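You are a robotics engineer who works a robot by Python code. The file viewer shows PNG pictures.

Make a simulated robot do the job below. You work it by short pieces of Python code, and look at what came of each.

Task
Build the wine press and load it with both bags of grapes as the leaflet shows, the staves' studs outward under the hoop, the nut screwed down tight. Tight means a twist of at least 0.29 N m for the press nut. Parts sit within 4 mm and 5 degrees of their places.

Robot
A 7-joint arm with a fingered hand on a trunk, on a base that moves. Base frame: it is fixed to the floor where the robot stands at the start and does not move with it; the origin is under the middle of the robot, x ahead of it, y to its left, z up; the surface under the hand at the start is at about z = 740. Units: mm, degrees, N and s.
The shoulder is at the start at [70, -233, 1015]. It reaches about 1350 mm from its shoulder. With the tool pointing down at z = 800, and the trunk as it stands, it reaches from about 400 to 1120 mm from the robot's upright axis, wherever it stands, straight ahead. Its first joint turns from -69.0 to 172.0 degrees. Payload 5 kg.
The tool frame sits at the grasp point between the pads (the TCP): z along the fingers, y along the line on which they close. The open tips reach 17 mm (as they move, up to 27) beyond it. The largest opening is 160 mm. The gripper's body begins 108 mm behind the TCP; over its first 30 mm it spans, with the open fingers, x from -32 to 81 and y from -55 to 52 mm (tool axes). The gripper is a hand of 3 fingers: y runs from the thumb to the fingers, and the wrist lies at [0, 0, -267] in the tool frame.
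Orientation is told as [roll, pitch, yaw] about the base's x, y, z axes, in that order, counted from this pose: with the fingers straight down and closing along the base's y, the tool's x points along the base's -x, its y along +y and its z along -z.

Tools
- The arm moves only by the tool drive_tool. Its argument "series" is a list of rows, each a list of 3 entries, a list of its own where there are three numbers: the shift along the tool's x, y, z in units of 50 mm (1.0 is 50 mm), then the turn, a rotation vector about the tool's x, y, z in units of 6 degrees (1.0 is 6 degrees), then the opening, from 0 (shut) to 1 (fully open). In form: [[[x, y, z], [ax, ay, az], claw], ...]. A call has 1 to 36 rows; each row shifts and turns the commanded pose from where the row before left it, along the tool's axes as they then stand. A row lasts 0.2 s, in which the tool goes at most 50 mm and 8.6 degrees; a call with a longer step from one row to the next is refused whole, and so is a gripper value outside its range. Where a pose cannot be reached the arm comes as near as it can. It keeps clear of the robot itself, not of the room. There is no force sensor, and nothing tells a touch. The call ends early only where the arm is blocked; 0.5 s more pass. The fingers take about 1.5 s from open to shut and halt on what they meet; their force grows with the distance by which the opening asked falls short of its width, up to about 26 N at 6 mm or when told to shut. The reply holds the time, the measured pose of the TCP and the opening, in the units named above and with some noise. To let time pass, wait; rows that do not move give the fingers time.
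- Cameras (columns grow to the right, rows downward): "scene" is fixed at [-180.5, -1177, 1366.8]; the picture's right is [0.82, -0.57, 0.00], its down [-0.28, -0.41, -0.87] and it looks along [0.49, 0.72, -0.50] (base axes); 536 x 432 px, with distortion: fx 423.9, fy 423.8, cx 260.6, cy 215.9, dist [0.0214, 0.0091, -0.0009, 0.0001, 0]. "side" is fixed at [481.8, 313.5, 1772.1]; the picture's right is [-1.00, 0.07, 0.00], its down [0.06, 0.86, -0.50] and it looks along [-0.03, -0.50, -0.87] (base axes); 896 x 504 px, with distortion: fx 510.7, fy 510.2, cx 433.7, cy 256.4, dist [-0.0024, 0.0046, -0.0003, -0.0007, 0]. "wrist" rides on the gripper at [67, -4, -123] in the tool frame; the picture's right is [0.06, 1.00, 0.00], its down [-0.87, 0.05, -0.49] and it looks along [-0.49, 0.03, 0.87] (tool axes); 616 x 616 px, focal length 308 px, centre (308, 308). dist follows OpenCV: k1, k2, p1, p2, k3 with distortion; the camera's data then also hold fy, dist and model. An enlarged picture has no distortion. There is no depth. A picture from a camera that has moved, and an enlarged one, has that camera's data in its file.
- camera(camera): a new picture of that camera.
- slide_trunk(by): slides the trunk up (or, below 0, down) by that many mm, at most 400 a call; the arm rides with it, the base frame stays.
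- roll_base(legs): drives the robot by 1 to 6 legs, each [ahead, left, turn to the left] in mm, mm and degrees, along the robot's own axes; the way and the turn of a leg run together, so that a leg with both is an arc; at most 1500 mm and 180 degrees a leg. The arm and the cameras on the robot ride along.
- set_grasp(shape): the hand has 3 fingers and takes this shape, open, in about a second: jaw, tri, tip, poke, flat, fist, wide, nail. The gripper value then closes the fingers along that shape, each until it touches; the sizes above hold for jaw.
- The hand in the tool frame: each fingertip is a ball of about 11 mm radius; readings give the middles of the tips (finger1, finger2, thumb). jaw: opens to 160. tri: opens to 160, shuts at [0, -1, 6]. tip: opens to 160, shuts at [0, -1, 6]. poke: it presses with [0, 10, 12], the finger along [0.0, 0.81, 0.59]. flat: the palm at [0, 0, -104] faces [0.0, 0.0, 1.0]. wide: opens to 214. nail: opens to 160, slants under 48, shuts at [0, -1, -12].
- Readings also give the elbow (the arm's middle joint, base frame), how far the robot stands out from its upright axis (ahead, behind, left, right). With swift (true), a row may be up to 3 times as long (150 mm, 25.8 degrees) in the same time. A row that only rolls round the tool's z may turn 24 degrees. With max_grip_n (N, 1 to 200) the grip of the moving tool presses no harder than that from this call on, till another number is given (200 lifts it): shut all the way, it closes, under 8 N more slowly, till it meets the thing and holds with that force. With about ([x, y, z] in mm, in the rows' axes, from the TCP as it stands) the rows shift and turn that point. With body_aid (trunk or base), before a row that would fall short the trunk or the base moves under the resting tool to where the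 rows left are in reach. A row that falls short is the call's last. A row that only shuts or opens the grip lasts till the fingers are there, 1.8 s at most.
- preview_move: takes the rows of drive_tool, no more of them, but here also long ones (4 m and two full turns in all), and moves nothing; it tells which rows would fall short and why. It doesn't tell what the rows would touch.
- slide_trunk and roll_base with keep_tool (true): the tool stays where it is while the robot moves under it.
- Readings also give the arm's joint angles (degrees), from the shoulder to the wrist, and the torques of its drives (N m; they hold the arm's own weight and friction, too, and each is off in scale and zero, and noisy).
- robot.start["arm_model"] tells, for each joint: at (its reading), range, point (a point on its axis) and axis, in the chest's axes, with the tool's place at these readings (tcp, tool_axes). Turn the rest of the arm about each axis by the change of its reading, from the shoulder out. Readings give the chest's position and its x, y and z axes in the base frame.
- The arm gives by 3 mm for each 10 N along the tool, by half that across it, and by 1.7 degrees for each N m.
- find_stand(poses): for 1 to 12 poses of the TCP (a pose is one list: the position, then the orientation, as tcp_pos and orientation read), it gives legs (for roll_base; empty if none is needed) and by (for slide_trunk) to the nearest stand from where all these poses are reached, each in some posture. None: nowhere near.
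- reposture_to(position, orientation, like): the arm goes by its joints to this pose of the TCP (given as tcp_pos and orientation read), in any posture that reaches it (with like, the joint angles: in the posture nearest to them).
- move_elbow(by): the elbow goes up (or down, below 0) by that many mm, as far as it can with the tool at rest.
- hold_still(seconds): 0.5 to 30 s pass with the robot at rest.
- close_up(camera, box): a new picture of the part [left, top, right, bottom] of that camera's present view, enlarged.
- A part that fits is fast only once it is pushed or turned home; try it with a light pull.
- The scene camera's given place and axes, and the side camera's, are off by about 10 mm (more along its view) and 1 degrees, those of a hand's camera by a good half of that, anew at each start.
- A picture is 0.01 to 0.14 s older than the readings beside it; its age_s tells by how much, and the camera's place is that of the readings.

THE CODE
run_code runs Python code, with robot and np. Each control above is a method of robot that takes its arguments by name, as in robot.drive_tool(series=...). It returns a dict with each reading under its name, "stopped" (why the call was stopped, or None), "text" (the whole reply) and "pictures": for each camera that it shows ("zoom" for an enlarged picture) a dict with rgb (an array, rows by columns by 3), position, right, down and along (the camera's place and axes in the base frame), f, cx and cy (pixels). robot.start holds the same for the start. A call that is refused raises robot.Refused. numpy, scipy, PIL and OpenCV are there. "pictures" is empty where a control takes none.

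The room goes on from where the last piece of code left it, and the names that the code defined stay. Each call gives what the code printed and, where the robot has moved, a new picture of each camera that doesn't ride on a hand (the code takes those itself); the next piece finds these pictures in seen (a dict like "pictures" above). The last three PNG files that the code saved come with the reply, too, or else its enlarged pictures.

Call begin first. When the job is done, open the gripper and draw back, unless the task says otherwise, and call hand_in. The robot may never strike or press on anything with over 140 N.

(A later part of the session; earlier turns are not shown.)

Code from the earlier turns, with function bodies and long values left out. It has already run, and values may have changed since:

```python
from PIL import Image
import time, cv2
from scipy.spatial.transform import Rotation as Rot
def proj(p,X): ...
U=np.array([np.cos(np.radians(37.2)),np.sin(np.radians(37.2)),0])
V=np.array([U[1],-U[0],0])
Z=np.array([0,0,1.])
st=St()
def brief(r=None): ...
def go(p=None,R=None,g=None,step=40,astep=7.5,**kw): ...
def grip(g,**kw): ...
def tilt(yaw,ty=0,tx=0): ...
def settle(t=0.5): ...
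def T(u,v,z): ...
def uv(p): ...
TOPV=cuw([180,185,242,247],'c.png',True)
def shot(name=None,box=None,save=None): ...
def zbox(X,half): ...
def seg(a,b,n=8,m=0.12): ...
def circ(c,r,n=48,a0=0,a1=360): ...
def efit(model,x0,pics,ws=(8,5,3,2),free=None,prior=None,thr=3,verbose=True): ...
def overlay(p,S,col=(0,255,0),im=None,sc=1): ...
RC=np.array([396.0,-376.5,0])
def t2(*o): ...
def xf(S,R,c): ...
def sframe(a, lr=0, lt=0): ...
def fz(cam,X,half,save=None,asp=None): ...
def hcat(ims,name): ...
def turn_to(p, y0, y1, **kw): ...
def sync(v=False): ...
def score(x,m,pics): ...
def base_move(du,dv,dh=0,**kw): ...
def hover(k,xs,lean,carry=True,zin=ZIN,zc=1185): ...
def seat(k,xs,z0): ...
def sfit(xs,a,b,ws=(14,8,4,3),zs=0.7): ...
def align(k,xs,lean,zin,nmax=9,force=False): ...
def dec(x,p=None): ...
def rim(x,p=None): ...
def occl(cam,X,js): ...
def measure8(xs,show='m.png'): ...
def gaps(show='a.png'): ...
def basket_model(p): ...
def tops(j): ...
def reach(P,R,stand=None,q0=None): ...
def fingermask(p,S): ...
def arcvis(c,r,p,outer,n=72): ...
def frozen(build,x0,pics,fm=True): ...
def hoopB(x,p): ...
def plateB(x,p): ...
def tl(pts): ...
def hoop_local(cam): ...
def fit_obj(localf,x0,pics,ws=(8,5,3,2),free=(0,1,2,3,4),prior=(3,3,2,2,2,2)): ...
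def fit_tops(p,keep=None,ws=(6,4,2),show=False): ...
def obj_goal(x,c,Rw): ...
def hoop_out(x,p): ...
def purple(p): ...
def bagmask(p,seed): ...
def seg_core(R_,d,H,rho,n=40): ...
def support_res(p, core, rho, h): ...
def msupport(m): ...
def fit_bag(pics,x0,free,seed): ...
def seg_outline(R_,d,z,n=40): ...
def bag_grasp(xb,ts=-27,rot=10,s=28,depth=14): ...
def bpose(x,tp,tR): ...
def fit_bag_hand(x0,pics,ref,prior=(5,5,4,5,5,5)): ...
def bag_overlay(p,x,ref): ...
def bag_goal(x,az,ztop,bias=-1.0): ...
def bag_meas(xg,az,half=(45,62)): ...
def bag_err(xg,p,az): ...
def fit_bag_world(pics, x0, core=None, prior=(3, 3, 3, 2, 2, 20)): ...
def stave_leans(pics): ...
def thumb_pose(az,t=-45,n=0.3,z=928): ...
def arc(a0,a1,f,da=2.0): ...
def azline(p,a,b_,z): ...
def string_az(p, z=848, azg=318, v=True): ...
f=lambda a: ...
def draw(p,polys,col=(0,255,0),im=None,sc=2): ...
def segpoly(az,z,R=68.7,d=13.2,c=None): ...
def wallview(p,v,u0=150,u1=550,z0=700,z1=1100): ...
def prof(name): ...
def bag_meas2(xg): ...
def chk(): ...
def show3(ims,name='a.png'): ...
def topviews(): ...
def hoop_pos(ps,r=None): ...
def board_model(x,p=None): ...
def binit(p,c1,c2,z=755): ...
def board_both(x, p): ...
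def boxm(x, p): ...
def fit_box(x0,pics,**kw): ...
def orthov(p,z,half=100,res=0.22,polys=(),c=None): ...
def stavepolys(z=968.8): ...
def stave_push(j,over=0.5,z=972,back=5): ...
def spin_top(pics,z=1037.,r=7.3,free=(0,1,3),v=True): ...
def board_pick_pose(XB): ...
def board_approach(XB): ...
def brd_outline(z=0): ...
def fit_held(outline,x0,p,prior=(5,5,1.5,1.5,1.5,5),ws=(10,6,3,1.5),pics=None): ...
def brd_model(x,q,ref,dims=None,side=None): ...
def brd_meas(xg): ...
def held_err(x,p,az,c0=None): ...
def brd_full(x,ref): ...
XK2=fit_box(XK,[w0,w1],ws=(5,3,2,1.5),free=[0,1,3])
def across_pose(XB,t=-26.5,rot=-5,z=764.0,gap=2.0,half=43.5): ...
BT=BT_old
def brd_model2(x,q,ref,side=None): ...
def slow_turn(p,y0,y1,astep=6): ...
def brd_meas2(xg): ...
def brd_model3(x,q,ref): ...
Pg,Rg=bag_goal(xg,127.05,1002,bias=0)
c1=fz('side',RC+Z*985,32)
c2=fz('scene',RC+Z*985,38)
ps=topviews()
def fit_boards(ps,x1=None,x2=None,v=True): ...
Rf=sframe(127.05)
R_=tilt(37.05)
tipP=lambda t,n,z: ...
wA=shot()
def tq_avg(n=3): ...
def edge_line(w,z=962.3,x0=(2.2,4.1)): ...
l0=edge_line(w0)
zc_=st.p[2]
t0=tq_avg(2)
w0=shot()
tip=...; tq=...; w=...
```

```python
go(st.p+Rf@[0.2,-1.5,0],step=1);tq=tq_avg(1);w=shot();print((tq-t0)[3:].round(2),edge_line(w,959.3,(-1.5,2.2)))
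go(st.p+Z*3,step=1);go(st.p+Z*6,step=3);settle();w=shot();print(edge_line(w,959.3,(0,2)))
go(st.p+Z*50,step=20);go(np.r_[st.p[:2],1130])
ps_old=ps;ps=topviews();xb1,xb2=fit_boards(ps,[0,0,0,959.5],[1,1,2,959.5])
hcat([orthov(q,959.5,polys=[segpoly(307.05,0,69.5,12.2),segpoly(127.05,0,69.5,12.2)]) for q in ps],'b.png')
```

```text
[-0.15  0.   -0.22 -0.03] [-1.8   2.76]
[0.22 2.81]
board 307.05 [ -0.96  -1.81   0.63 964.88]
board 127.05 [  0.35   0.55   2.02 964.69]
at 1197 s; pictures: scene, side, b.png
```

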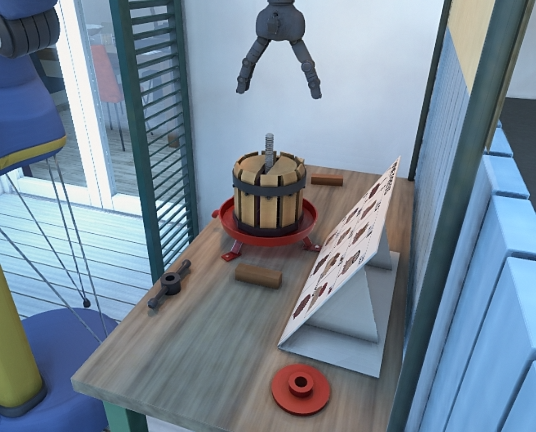

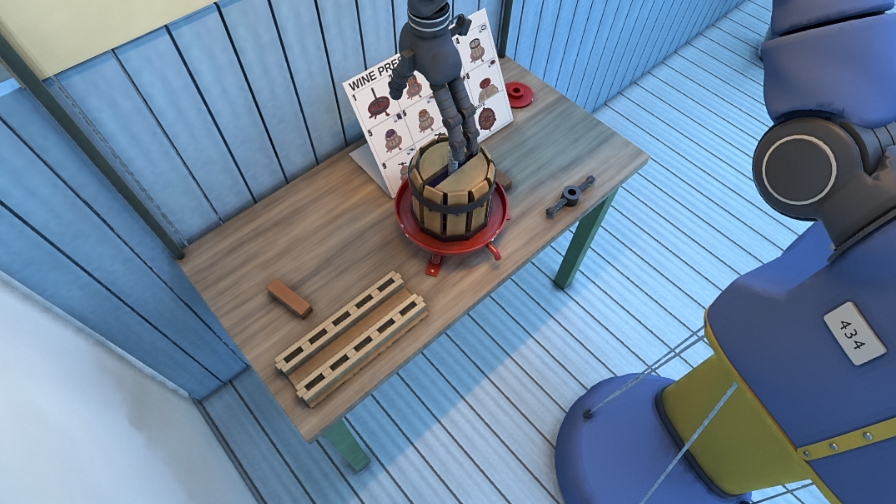

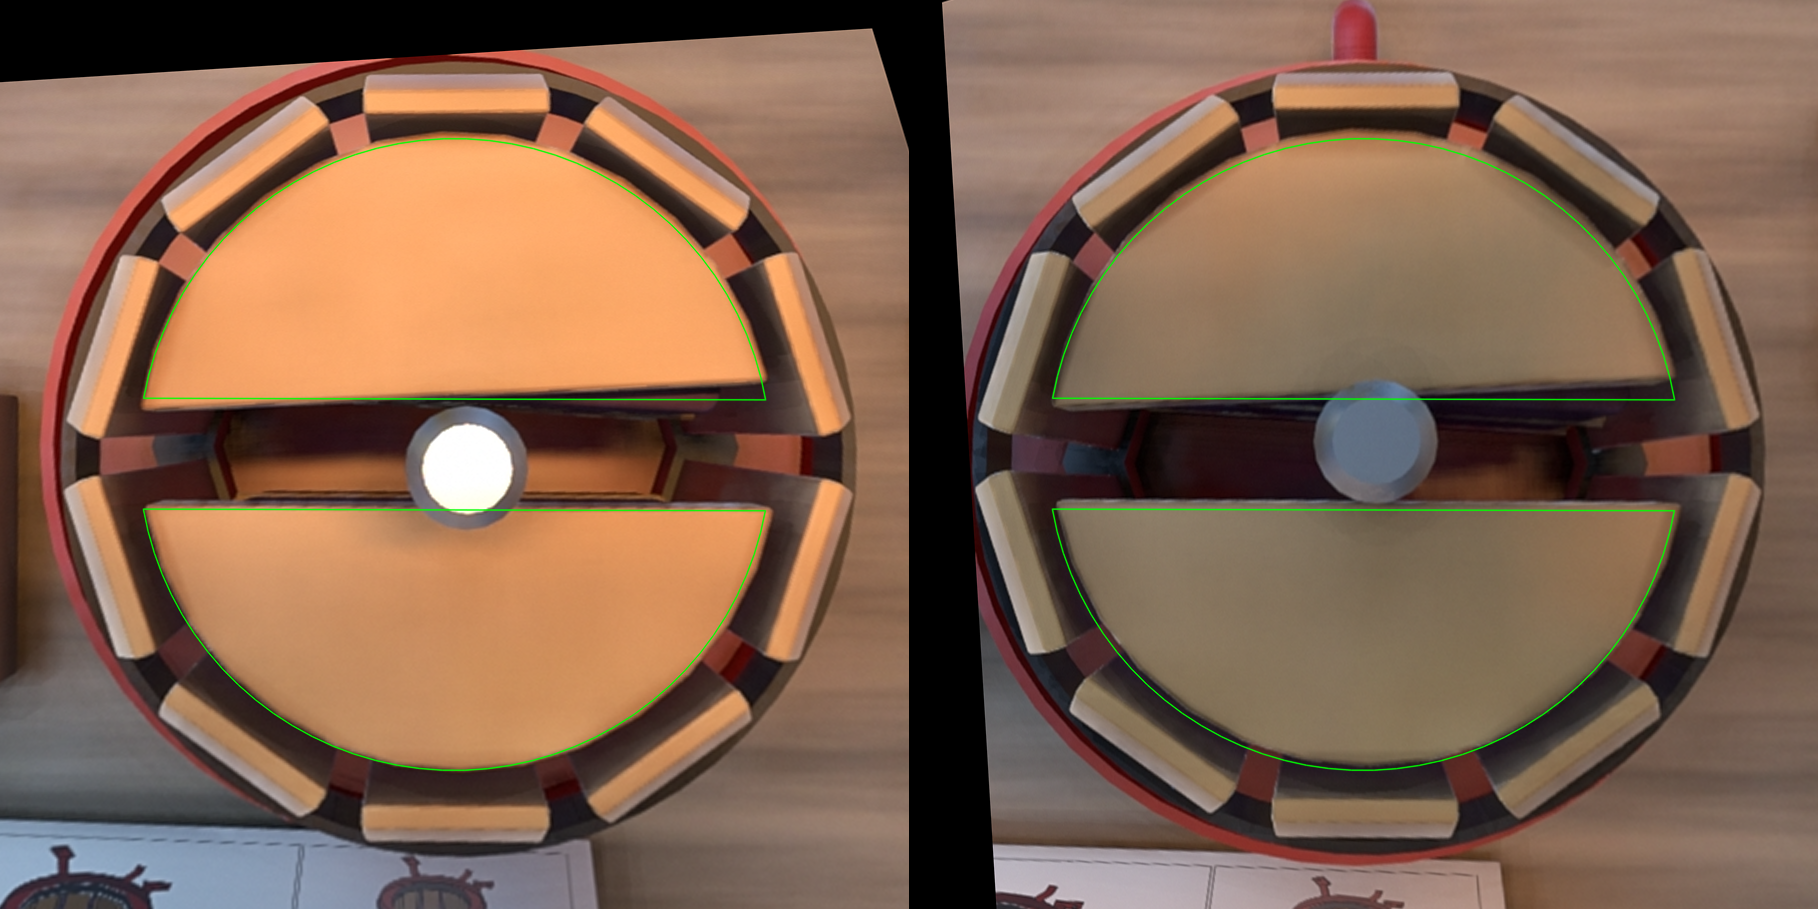

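```python
def gapview(q,z,gain=3):
    uu,vv=np.meshgrid(np.arange(-75,75,0.12),np.arange(-22,22,0.12));P=RC+uu[...,None]*U+vv[...,None]*V+Z*z
    m=proj(q,P.reshape(-1,3)).reshape(*uu.shape,2).astype(np.float32);im=cv2.remap(q['rgb'],m[...,0],m[...,1],cv2.INTER_CUBIC)
    im=(255*(im/255.)**0.5).astype(np.uint8)
    for v in (-13.2,13.2):
        a=RC+sframe(127.05)@[-75,-v,0];b=RC+sframe(127.05)@[75,-v,0];pa=[(int((((x-RC)@U)+75)/.12),int((((x-RC)@V)+22)/.12)) for x in (a,b)];cv2.line(im,*pa,(0,255,0),1)
    return im
# camera a little behind the gap sees the front bag's face, a little in front sees the rear bag's
go(T(150,539+12,1130),tilt(37));settle();gA=shot(None,[230,20,410,290]);
go(T(150,539-22,1130),tilt(37));settle();gB=shot(None,[200,20,380,290]);
print(uv(gA['position']),uv(gB['position']))
Image.fromarray(np.vstack([gapview(ps_old[0],905),gapview(ps[0],905),gapview(gA,905),gapview(gB,905)])).save('a.png')
Image.fromarray((255*(np.hstack([gA['rgb'],gB['rgb']])/255.)**0.5).astype(np.uint8)).save('b.png')
```

```text
[  80.89  557.85 1246.47] [  80.53  523.68 1246.62]
at 1199 s; pictures: scene, side, a.png, b.png
```

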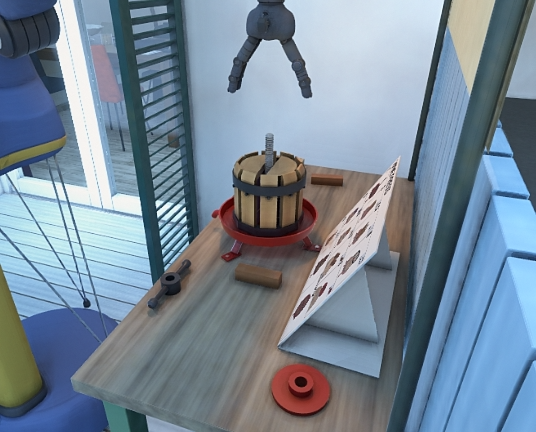

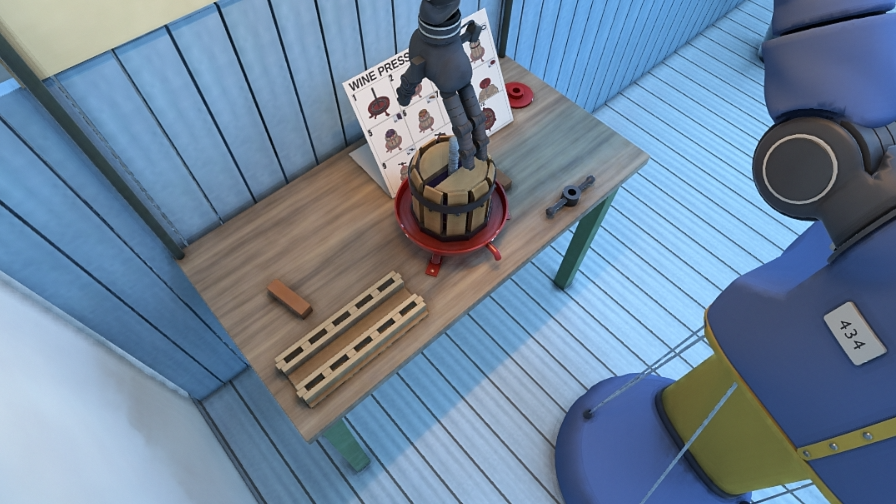

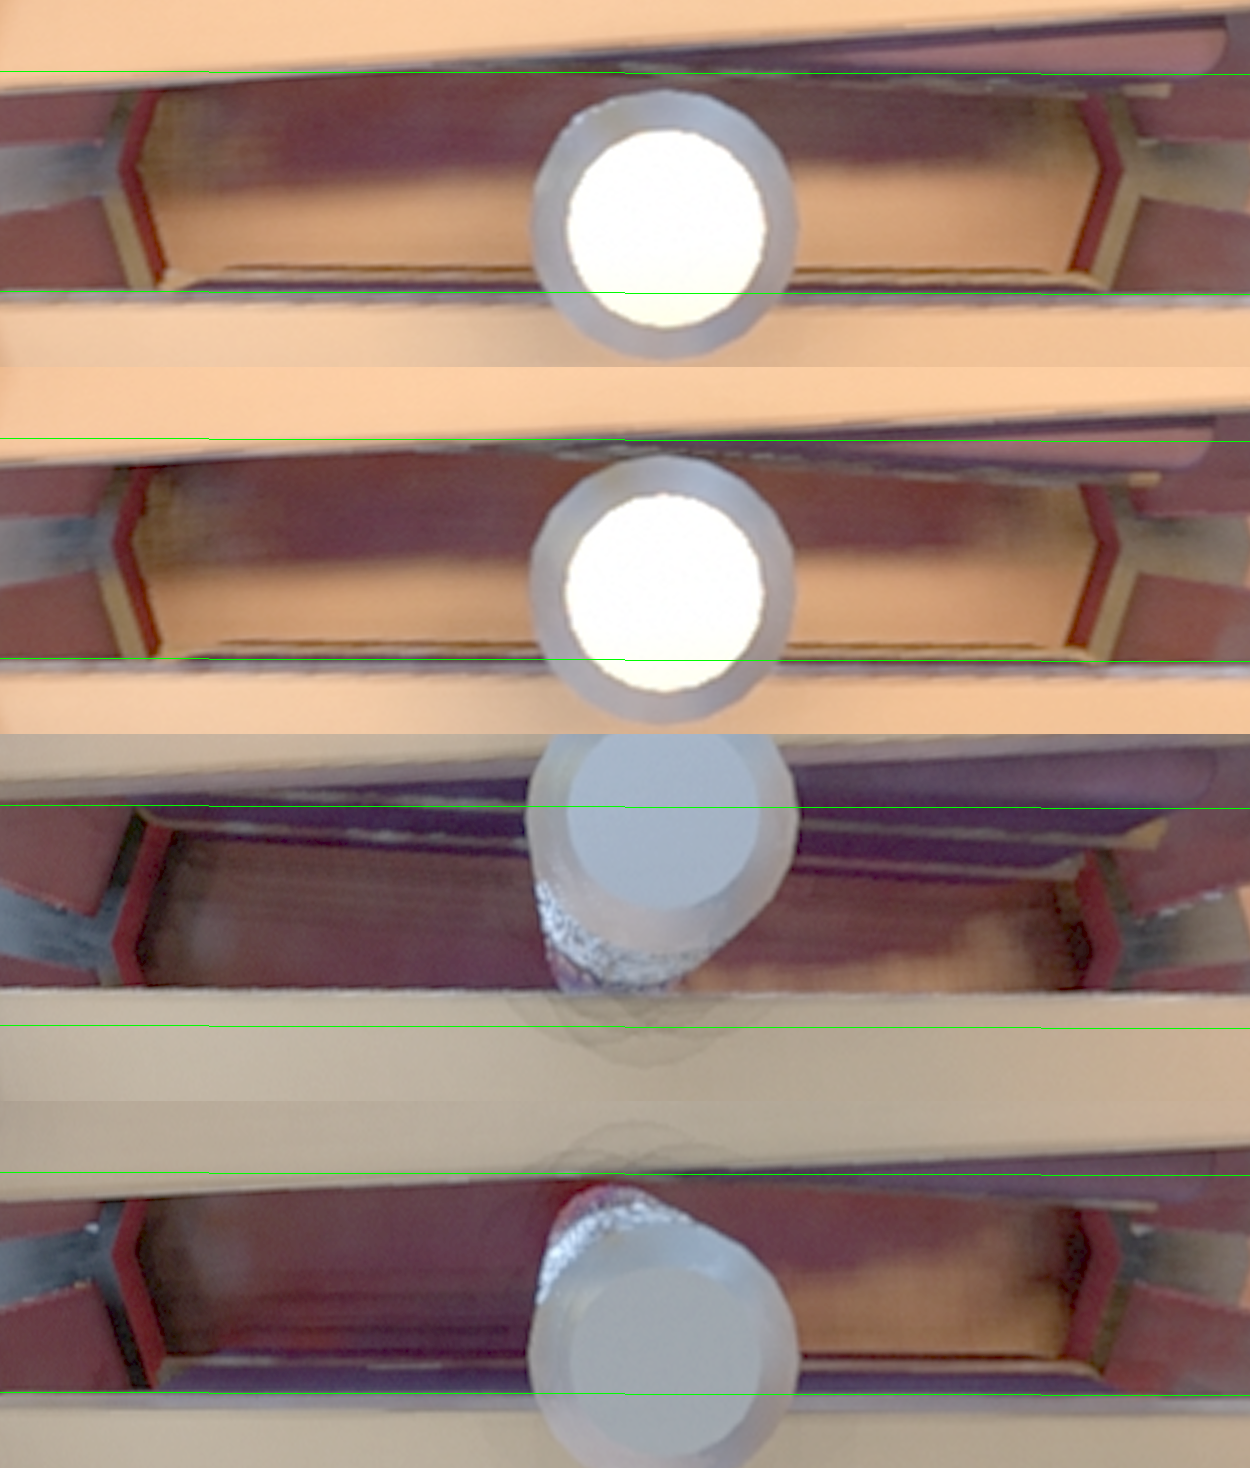

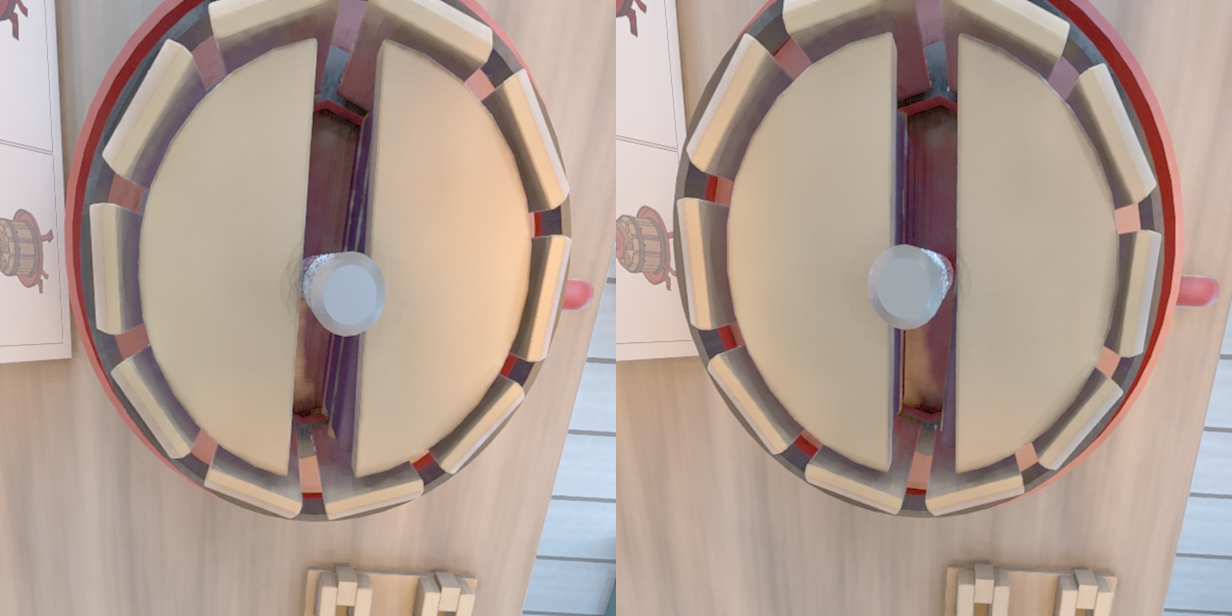

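```python
go(tipP(-52,1,1100),R_);go(tipP(-52,1,985),step=25);settle();sync();go(tipP(-52,0.8,975),R_,step=6);settle()
def tipnow():
    w=shot();return ((w['tp']+w['tR']@[0,-92,5]-RC)@Rf).round(1)
print(tipnow())
go(st.p-Z*8.8,step=3);t0=tq_avg(2);print(tipnow(),t0[3:])
def side_edge(x0=(0.6,2.5)):
    q=fz('side',RC+Z*960,22)
    m=lambda x,q:xf(seg([14,12.3,0],[58,12.3,0],24,0.02),sframe(127.05+x[1]),RC+Rf@[0,x[0],959.5])
    x=efit(m,x0,[q],ws=(10,6,3,2),verbose=False);return x.round(2),overlay(q,m(x,q))
l0,im0=side_edge();print(l0)
Image.fromarray(im0).save('a.png');hcat([shot()['rgb'],fz('scene',RC+Rf@[-40,0,965],18)['rgb']],'b.png')
```

```text
[-49.7  -0.1 975.9]
[-51.3  -0.5 966.6] [-3.93  0.24  0.12  0.55]
[0.5  2.63]
at 1207 s; pictures: scene, side, a.png, b.png
```

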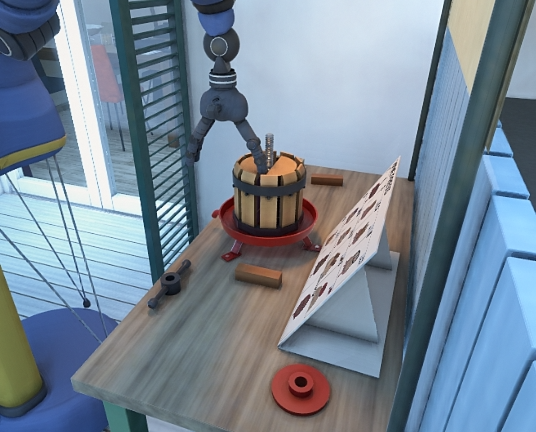

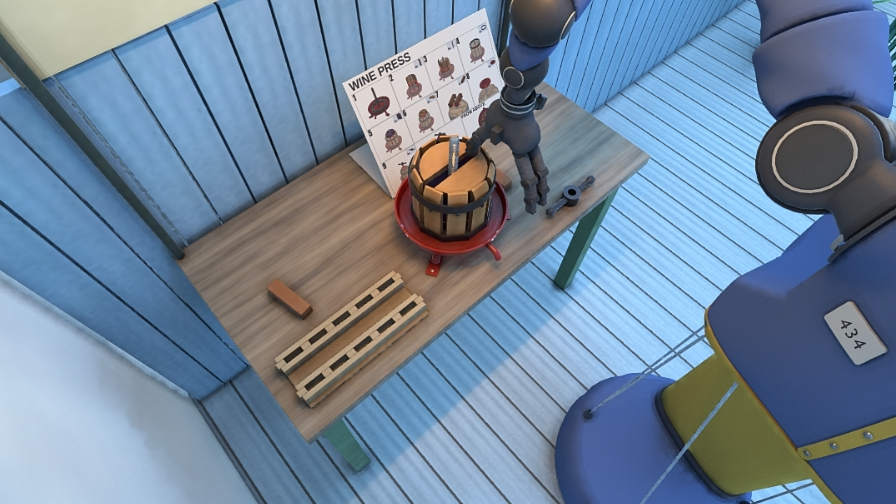

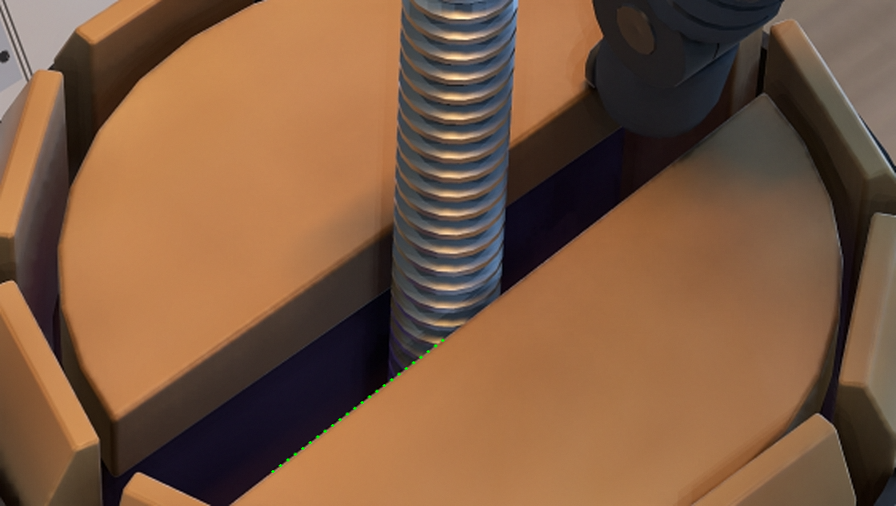

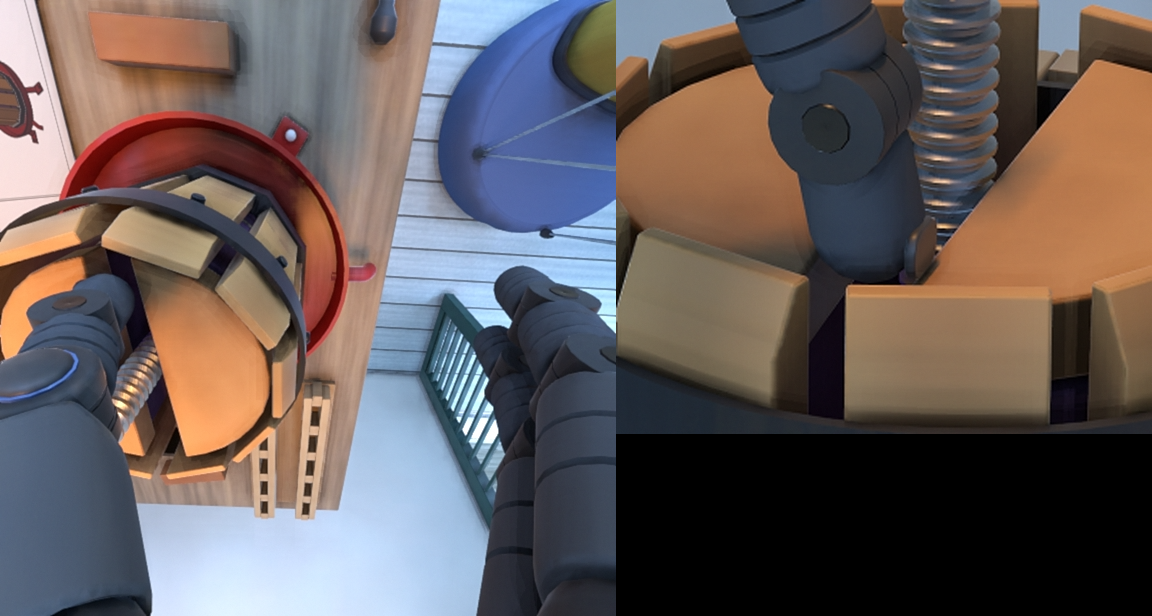

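```python
def side_edge(x0=(0.6,2.5)):
    q=fz('side',RC+Z*960,22)
    m=lambda x,q:xf(seg([-35,12.3,0],[58,12.3,0],40,0.02),sframe(127.05+x[1]),RC+Rf@[0,x[0],959.5])
    x=efit(m,x0,[q],ws=(10,6,3,2),verbose=False);return x.round(2),overlay(q,m(x,q))
l,_=side_edge();print(l)
go(st.p+Rf@[0,2,0],step=2);go(st.p-Z*1.5)
for k in range(8):
    go(st.p+Rf@[0,0.8,0]);settle();l,im=side_edge(l);print(k,tipnow(),l,st.last['joint torques'][3:])
    if l[1]<=1.1 or l[0]>2.0: break
go(st.p+Rf@[0,-2,0]);go(st.p+Z*12,step=4);settle();l,im=side_edge(l);print(l)
Image.fromarray(im).save('a.png')
```

```text
[0.46 2.68]
0 [-51.7   2.5 965. ] [1.62 1.24] [-4.74, 0.41, 0.05, 0.54]
1 [-49.7   3.4 965.8] [1.72 0.44] [-4.44, 0.26, 0.08, 0.53]
[1.55 0.4 ]
at 1212 s; pictures: scene, side, a.png
```

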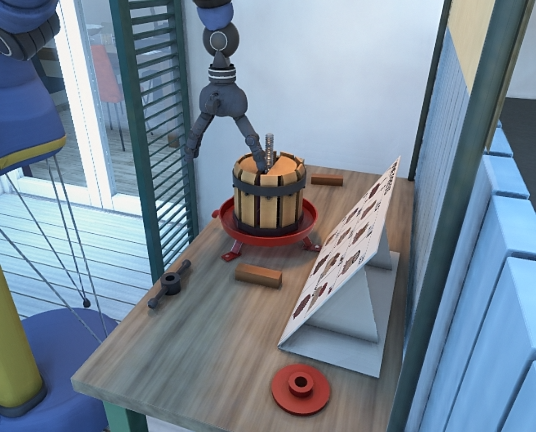

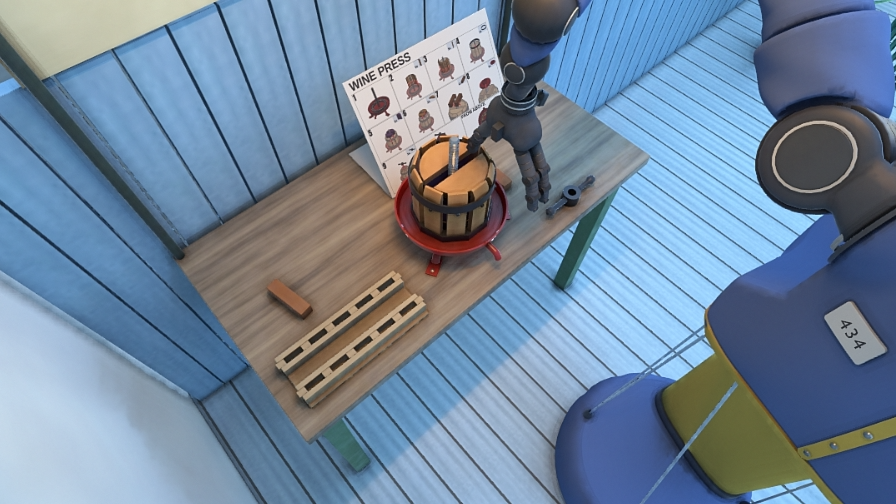

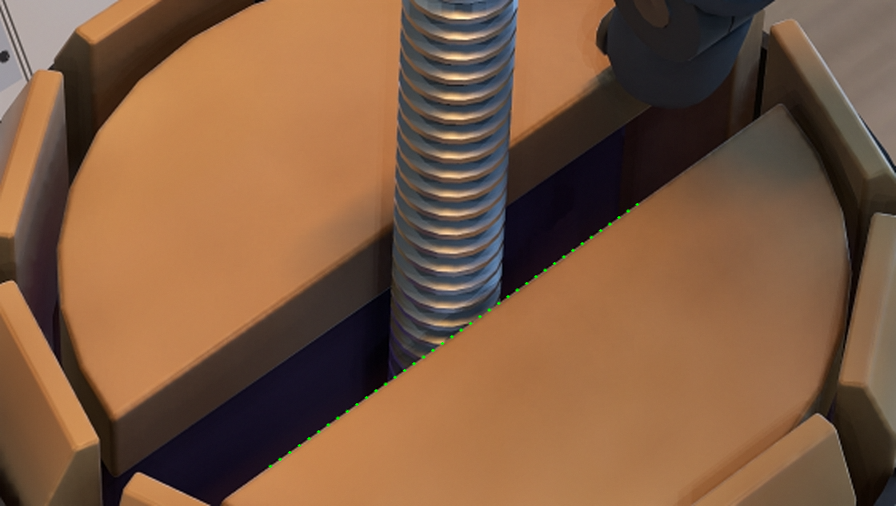

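```python
go(st.p+Z*50,step=20);go(np.r_[st.p[:2],1130])
print(type(TOPV),TOPV['rgb'].shape if isinstance(TOPV,dict) else np.shape(TOPV))
im=TOPV['rgb'] if isinstance(TOPV,dict) else TOPV
Image.fromarray(im[::-1,::-1]).resize((1232,1232),Image.LANCZOS).save('a.png')
print(uv(TOPV['position']),TOPV['along'],TOPV['f'])
```

```text
<class 'dict'> (616, 616, 3)
[ -63.11  456.28 1166.1 ] [ 0.48 -0.58 -0.65] 3063.9
at 1214 s; pictures: scene, side, a.png
```

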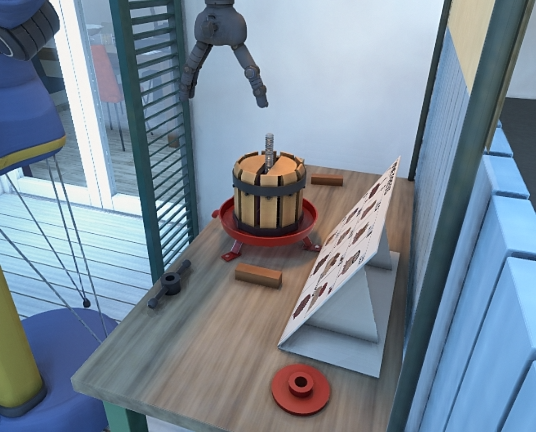

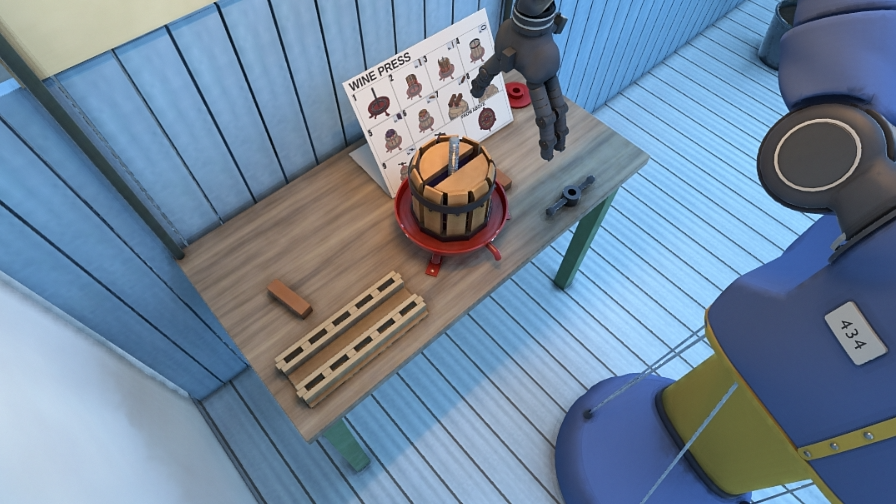

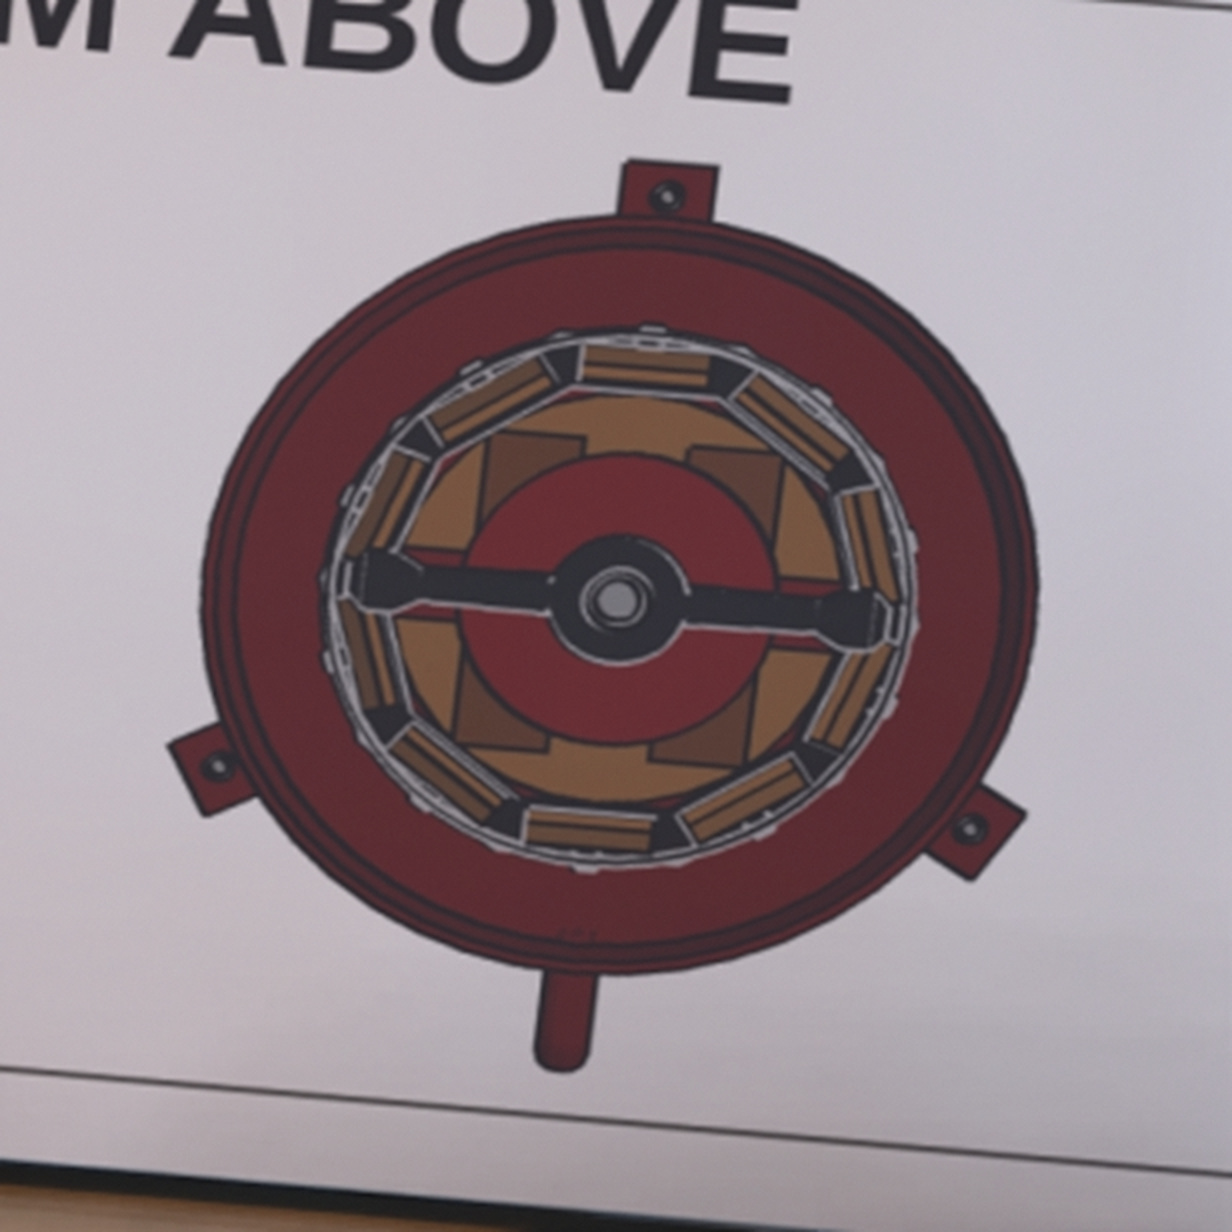

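```python
def block_approach(XK,yaw,depth=6.5):
    R=tilt(yaw);P=np.r_[XK[:2],XK[2]-depth+5.5]
    turn_to(np.r_[P[:2],1100],st.yaw,yaw);st.yaw=yaw;go(P+Z*80,R,g=0.80);settle();sync()
    w=shot(None,[150,100,470,420]);X=fit_box(XK,[w],ws=(10,6,3,1.5),free=[0,1,3])
    yaw+=X[3]-XK[3];R=tilt(yaw);P=np.r_[X[:2],P[2]];st.yaw=yaw
    go(P+Z*25,R,step=25);settle();w1=shot(None,[120,120,500,500]);e=w1['tp']-P-Z*25
    X=fit_box(X,[w,w1],ws=(5,3,1.5),free=[0,1,2,3],prior=[3,3,2,3,1,1,1]);P=np.r_[X[:2],X[2]-depth+5.5]
    go(P-e*[0.6,0.6,0.6],R,step=8);settle();w=shot(None,[120,120,500,500]);print('at',w['tp']-P,st.last['joint torques']);return X,w
go(T(300,560,1130))
XK,w=block_approach(XK2,XK2[3]-270);brief()
Xn=fit_box(XK,[w],ws=(4,2,1.5),prior=[2,2,.5,2,3,3,3])
hcat([overlay(w,boxm(Xn,w)),fz('side',st.p,26)['rgb']],'a.png')
```

```text
fit [ 767.69 -197.84  770.32  318.32  107.8    29.49   28.05] n 58 med 0.26
fit [ 767.7  -197.65  770.16  318.37  107.8    29.49   28.05] n 108 med 0.31
at [0.64 1.32 0.94] [46.97, 12.22, 8.7, -8.8, 0.13, -0.01, 0.5]
t 1224.2 pos [ 767.6 -197.   770.1] ori [ 0.1  0.2 48.5] open 126.2 q [-66.  134.3  20.7  81.8 -40.4  22.6   7.7] stopped None
fit [ 767.84 -196.72  770.17  318.26  107.77   29.33   27.42] n 63 med 0.18
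at 1224 s; pictures: scene, side, a.png
```

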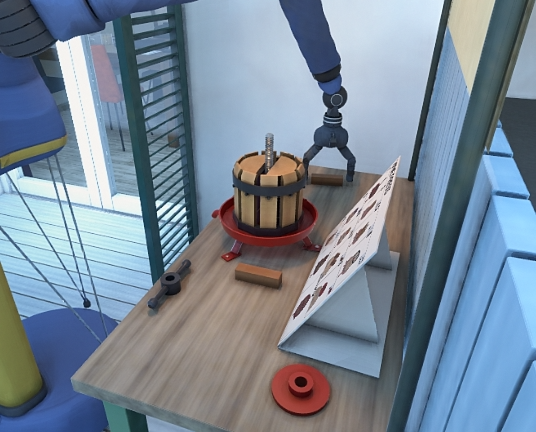

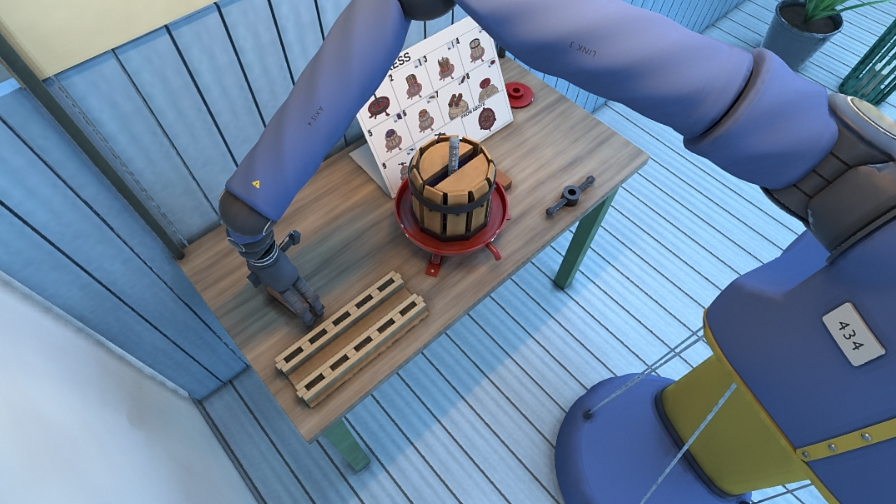

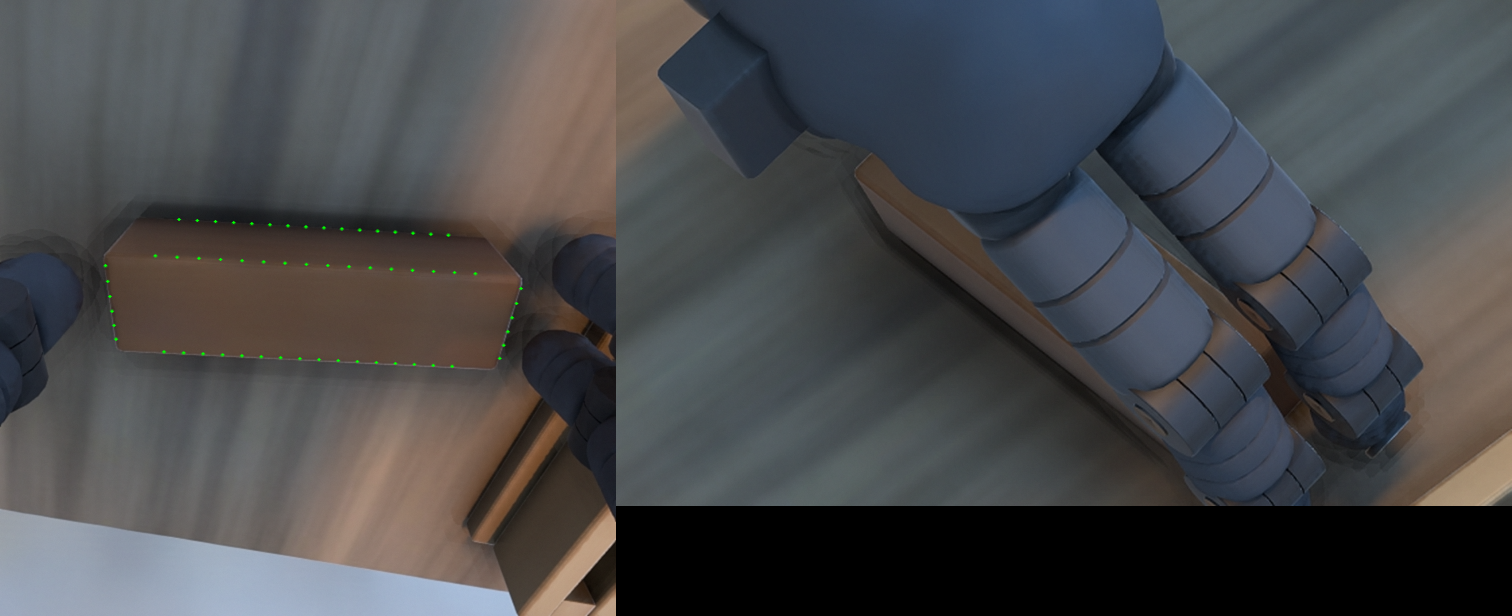

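```python
BLK=[107.8,29.5,28.0]
go(st.p-Z*1.5);grip(0.0,max_grip_n=10);settle(1.0);print(st.last['fingertips']);wa=shot(None,[120,120,500,500])
go(st.p+Z*10,step=4);settle(2.0);print(st.last['fingertips']);w1=shot(None,[120,120,500,500])
# block frame in the hand: t along tool x, n along tool y
def blk_model(x,q,ref):
    l,wd,h=BLK[0]/2,BLK[1]/2,BLK[2];R,c=bpose(x,ref['tp'],ref['tR']);s=np.sign((q['position']-c)@R[:,0])
    S=[seg([-wd,-l,0],[-wd,l,0],20),seg([wd,-l,0],[wd,l,0],20),seg([s*wd,-l,-h],[s*wd,l,-h],20),seg([-wd,l,0],[wd,l,0],5,0.2),seg([-wd,-l,0],[wd,-l,0],5,0.2)]
    return xf(np.vstack(S),R,c)
def blk_meas(xg,ws=(5,3,1.5)):
    w=shot(None,[120,120,500,500]);return efit(lambda x,q:blk_model(x,q,w),xg,[w],ws=ws,prior=[4,4,2,2,4,4]),w
print(BT)
xg,w=blk_meas([0,0,-1.5,0,0,0],(8,5,3,1.5))
hcat([wa['rgb'],overlay(w,blk_model(xg,w,w))],'a.png')
```

```text
[[14.7, 61.0, 6.5], [-15.5, 53.8, 6.8], [0.0, -64.6, 5.1]]
[[14.7, 61.0, 6.5], [-15.5, 53.8, 6.8], [0.0, -64.6, 5.1]]
[[-1.  0.  0.]
 [ 0.  1.  0.]
 [ 0.  0. -1.]]
fit [ 0.61 -0.13 -0.48 -0.7   0.26 -0.5 ] n 28 med 0.48
at 1230 s; pictures: scene, side, a.png
```

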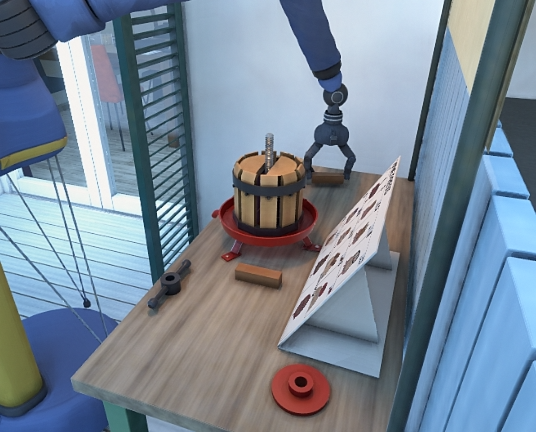

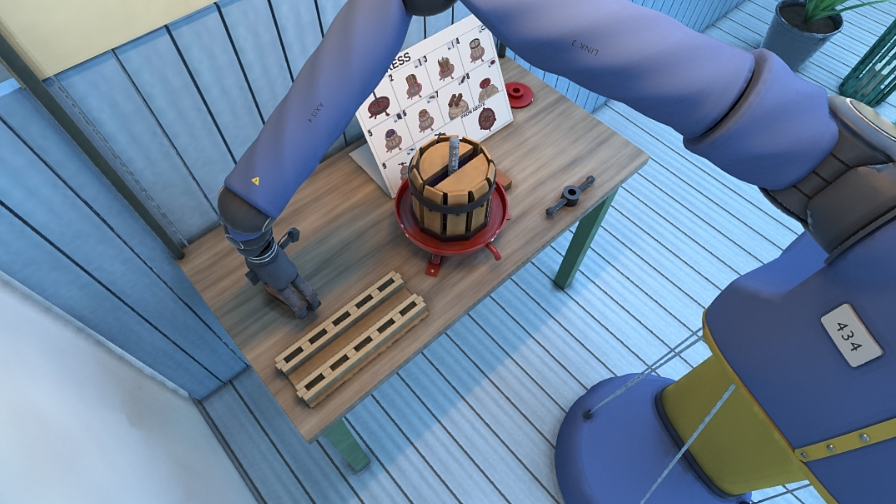

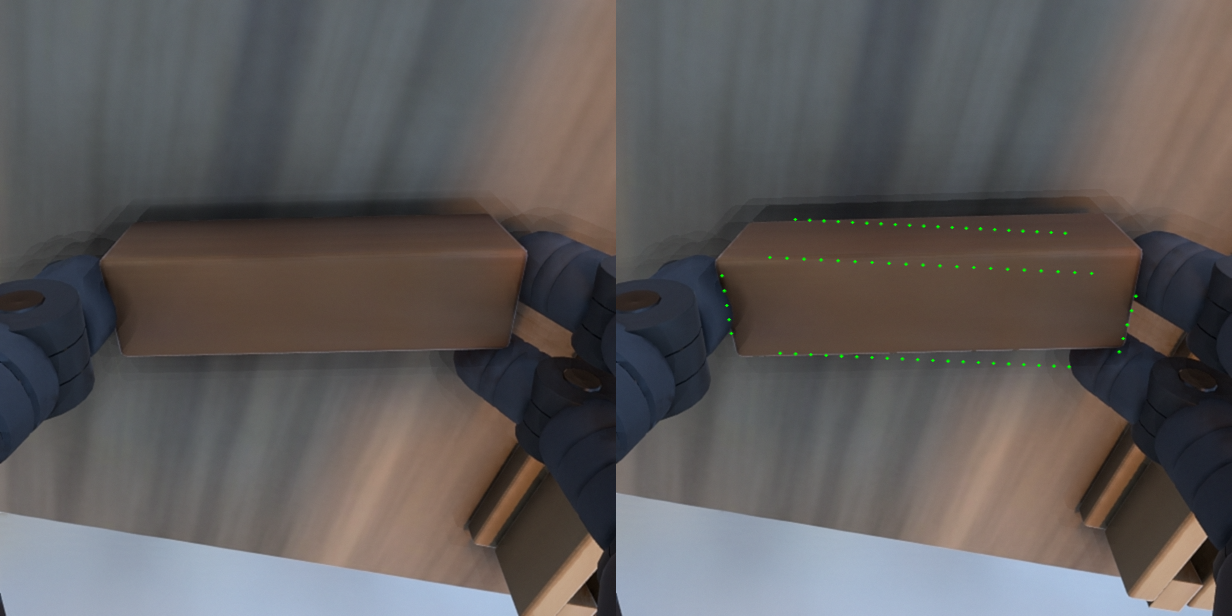

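```python
xg,w=blk_meas([3.0,0,-1,0,0,-4.5],(8,5,3,1.5))
def held_goal(x,Rw,c):
    Rrel=Rot.from_rotvec(np.radians(x[3:6])).as_matrix()@BT;R=Rw@Rrel.T;return np.array(c)-R@x[:3],R
CB=lambda s,z:RC+sframe(127.05)@[s*31.3,0,z]
go(st.p+Z*50,step=20);go(T(400,600,1075),step=30);assert st.last['opening']>80
Pg,Rg=held_goal(xg,sframe(127.05),CB(1.15,1075));go(Pg,Rg,step=30);st.yaw=40;settle();sync()
xg,w=blk_meas(xg)
Pg,Rg=held_goal(xg,sframe(127.05),CB(1.0,1040));go(Pg,Rg,step=20)
Pg,Rg=held_goal(xg,sframe(127.05),CB(1.0,1000));go(Pg,Rg,step=12);settle();xg,w=blk_meas(xg);print(held_err(xg,w,127.05,CB(1,0)),st.last['fingertips'])
c1=fz('side',RC+Z*985,30);c2=fz('scene',RC+Z*985,36)
show3([overlay(q,blk_model(xg,q,w)) for q in (w,c1,c2)])
```

```text
fit [ 3.52  0.59 -0.59  1.7   0.34 -4.43] n 72 med 0.28
Traceback (most recent call last):
  File "code151", line 5, in <module>
    go(st.p+Z*50,step=20);go(T(400,600,1075),step=30);assert st.last['opening']>80
                                                             ^^^^^^^^^^^^^^^^^^^^^
AssertionError
at 1234 s; pictures: scene, side, 2141_zoom.png
```

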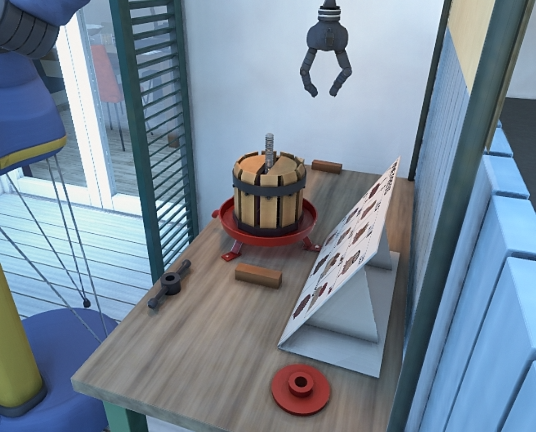

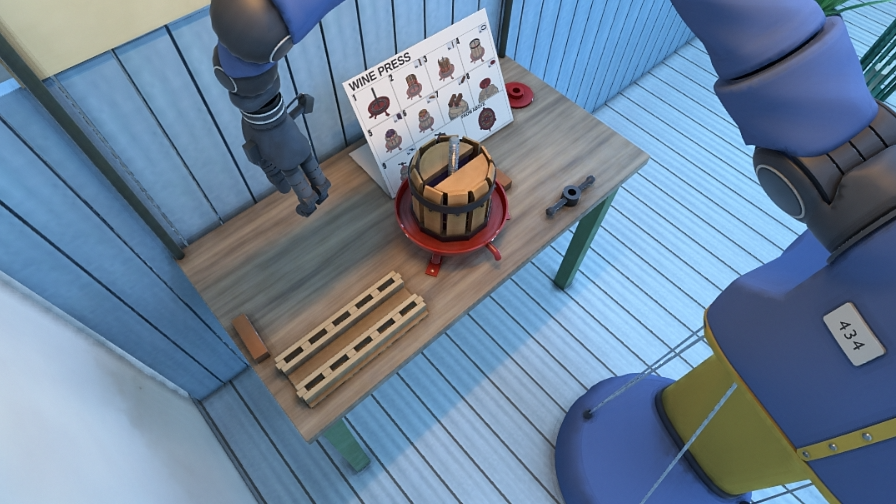

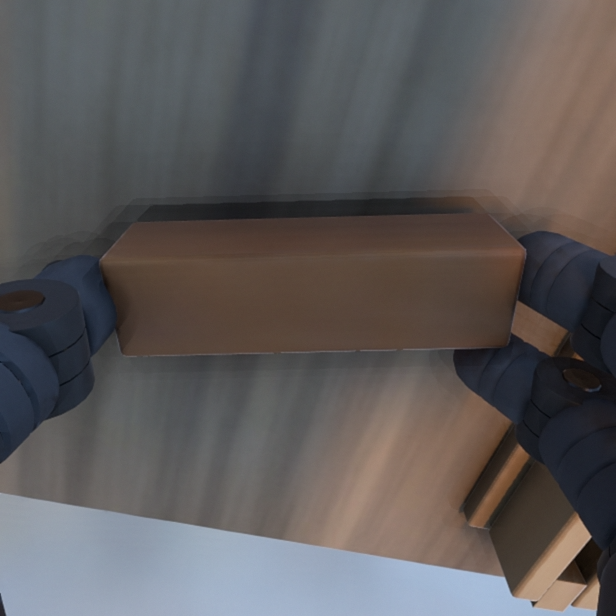

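```python
go(T(560,600,1000),tilt(37),g=1.0);st.yaw=37;settle();sync();brief()
w0=shot('k0');zs=fz('side',T(600,610,755),26);zc=fz('scene',T(600,610,755),18)
k0=shot(None,zbox(T(600,610,760),75))
hcat([w0['rgb'],k0['rgb']],'a.png');hcat([zs['rgb'],zc['rgb']],'b.png')
```

```text
t 1237.3 pos [ 808.9 -138.1 1000.8] ori [-0.3 -0.1 37. ] open 159.7 q [-50.3 140.4  20.8  80.6 -53.2  34.8  17.4] stopped None
at 1237 s; pictures: scene, side, a.png, b.png
```

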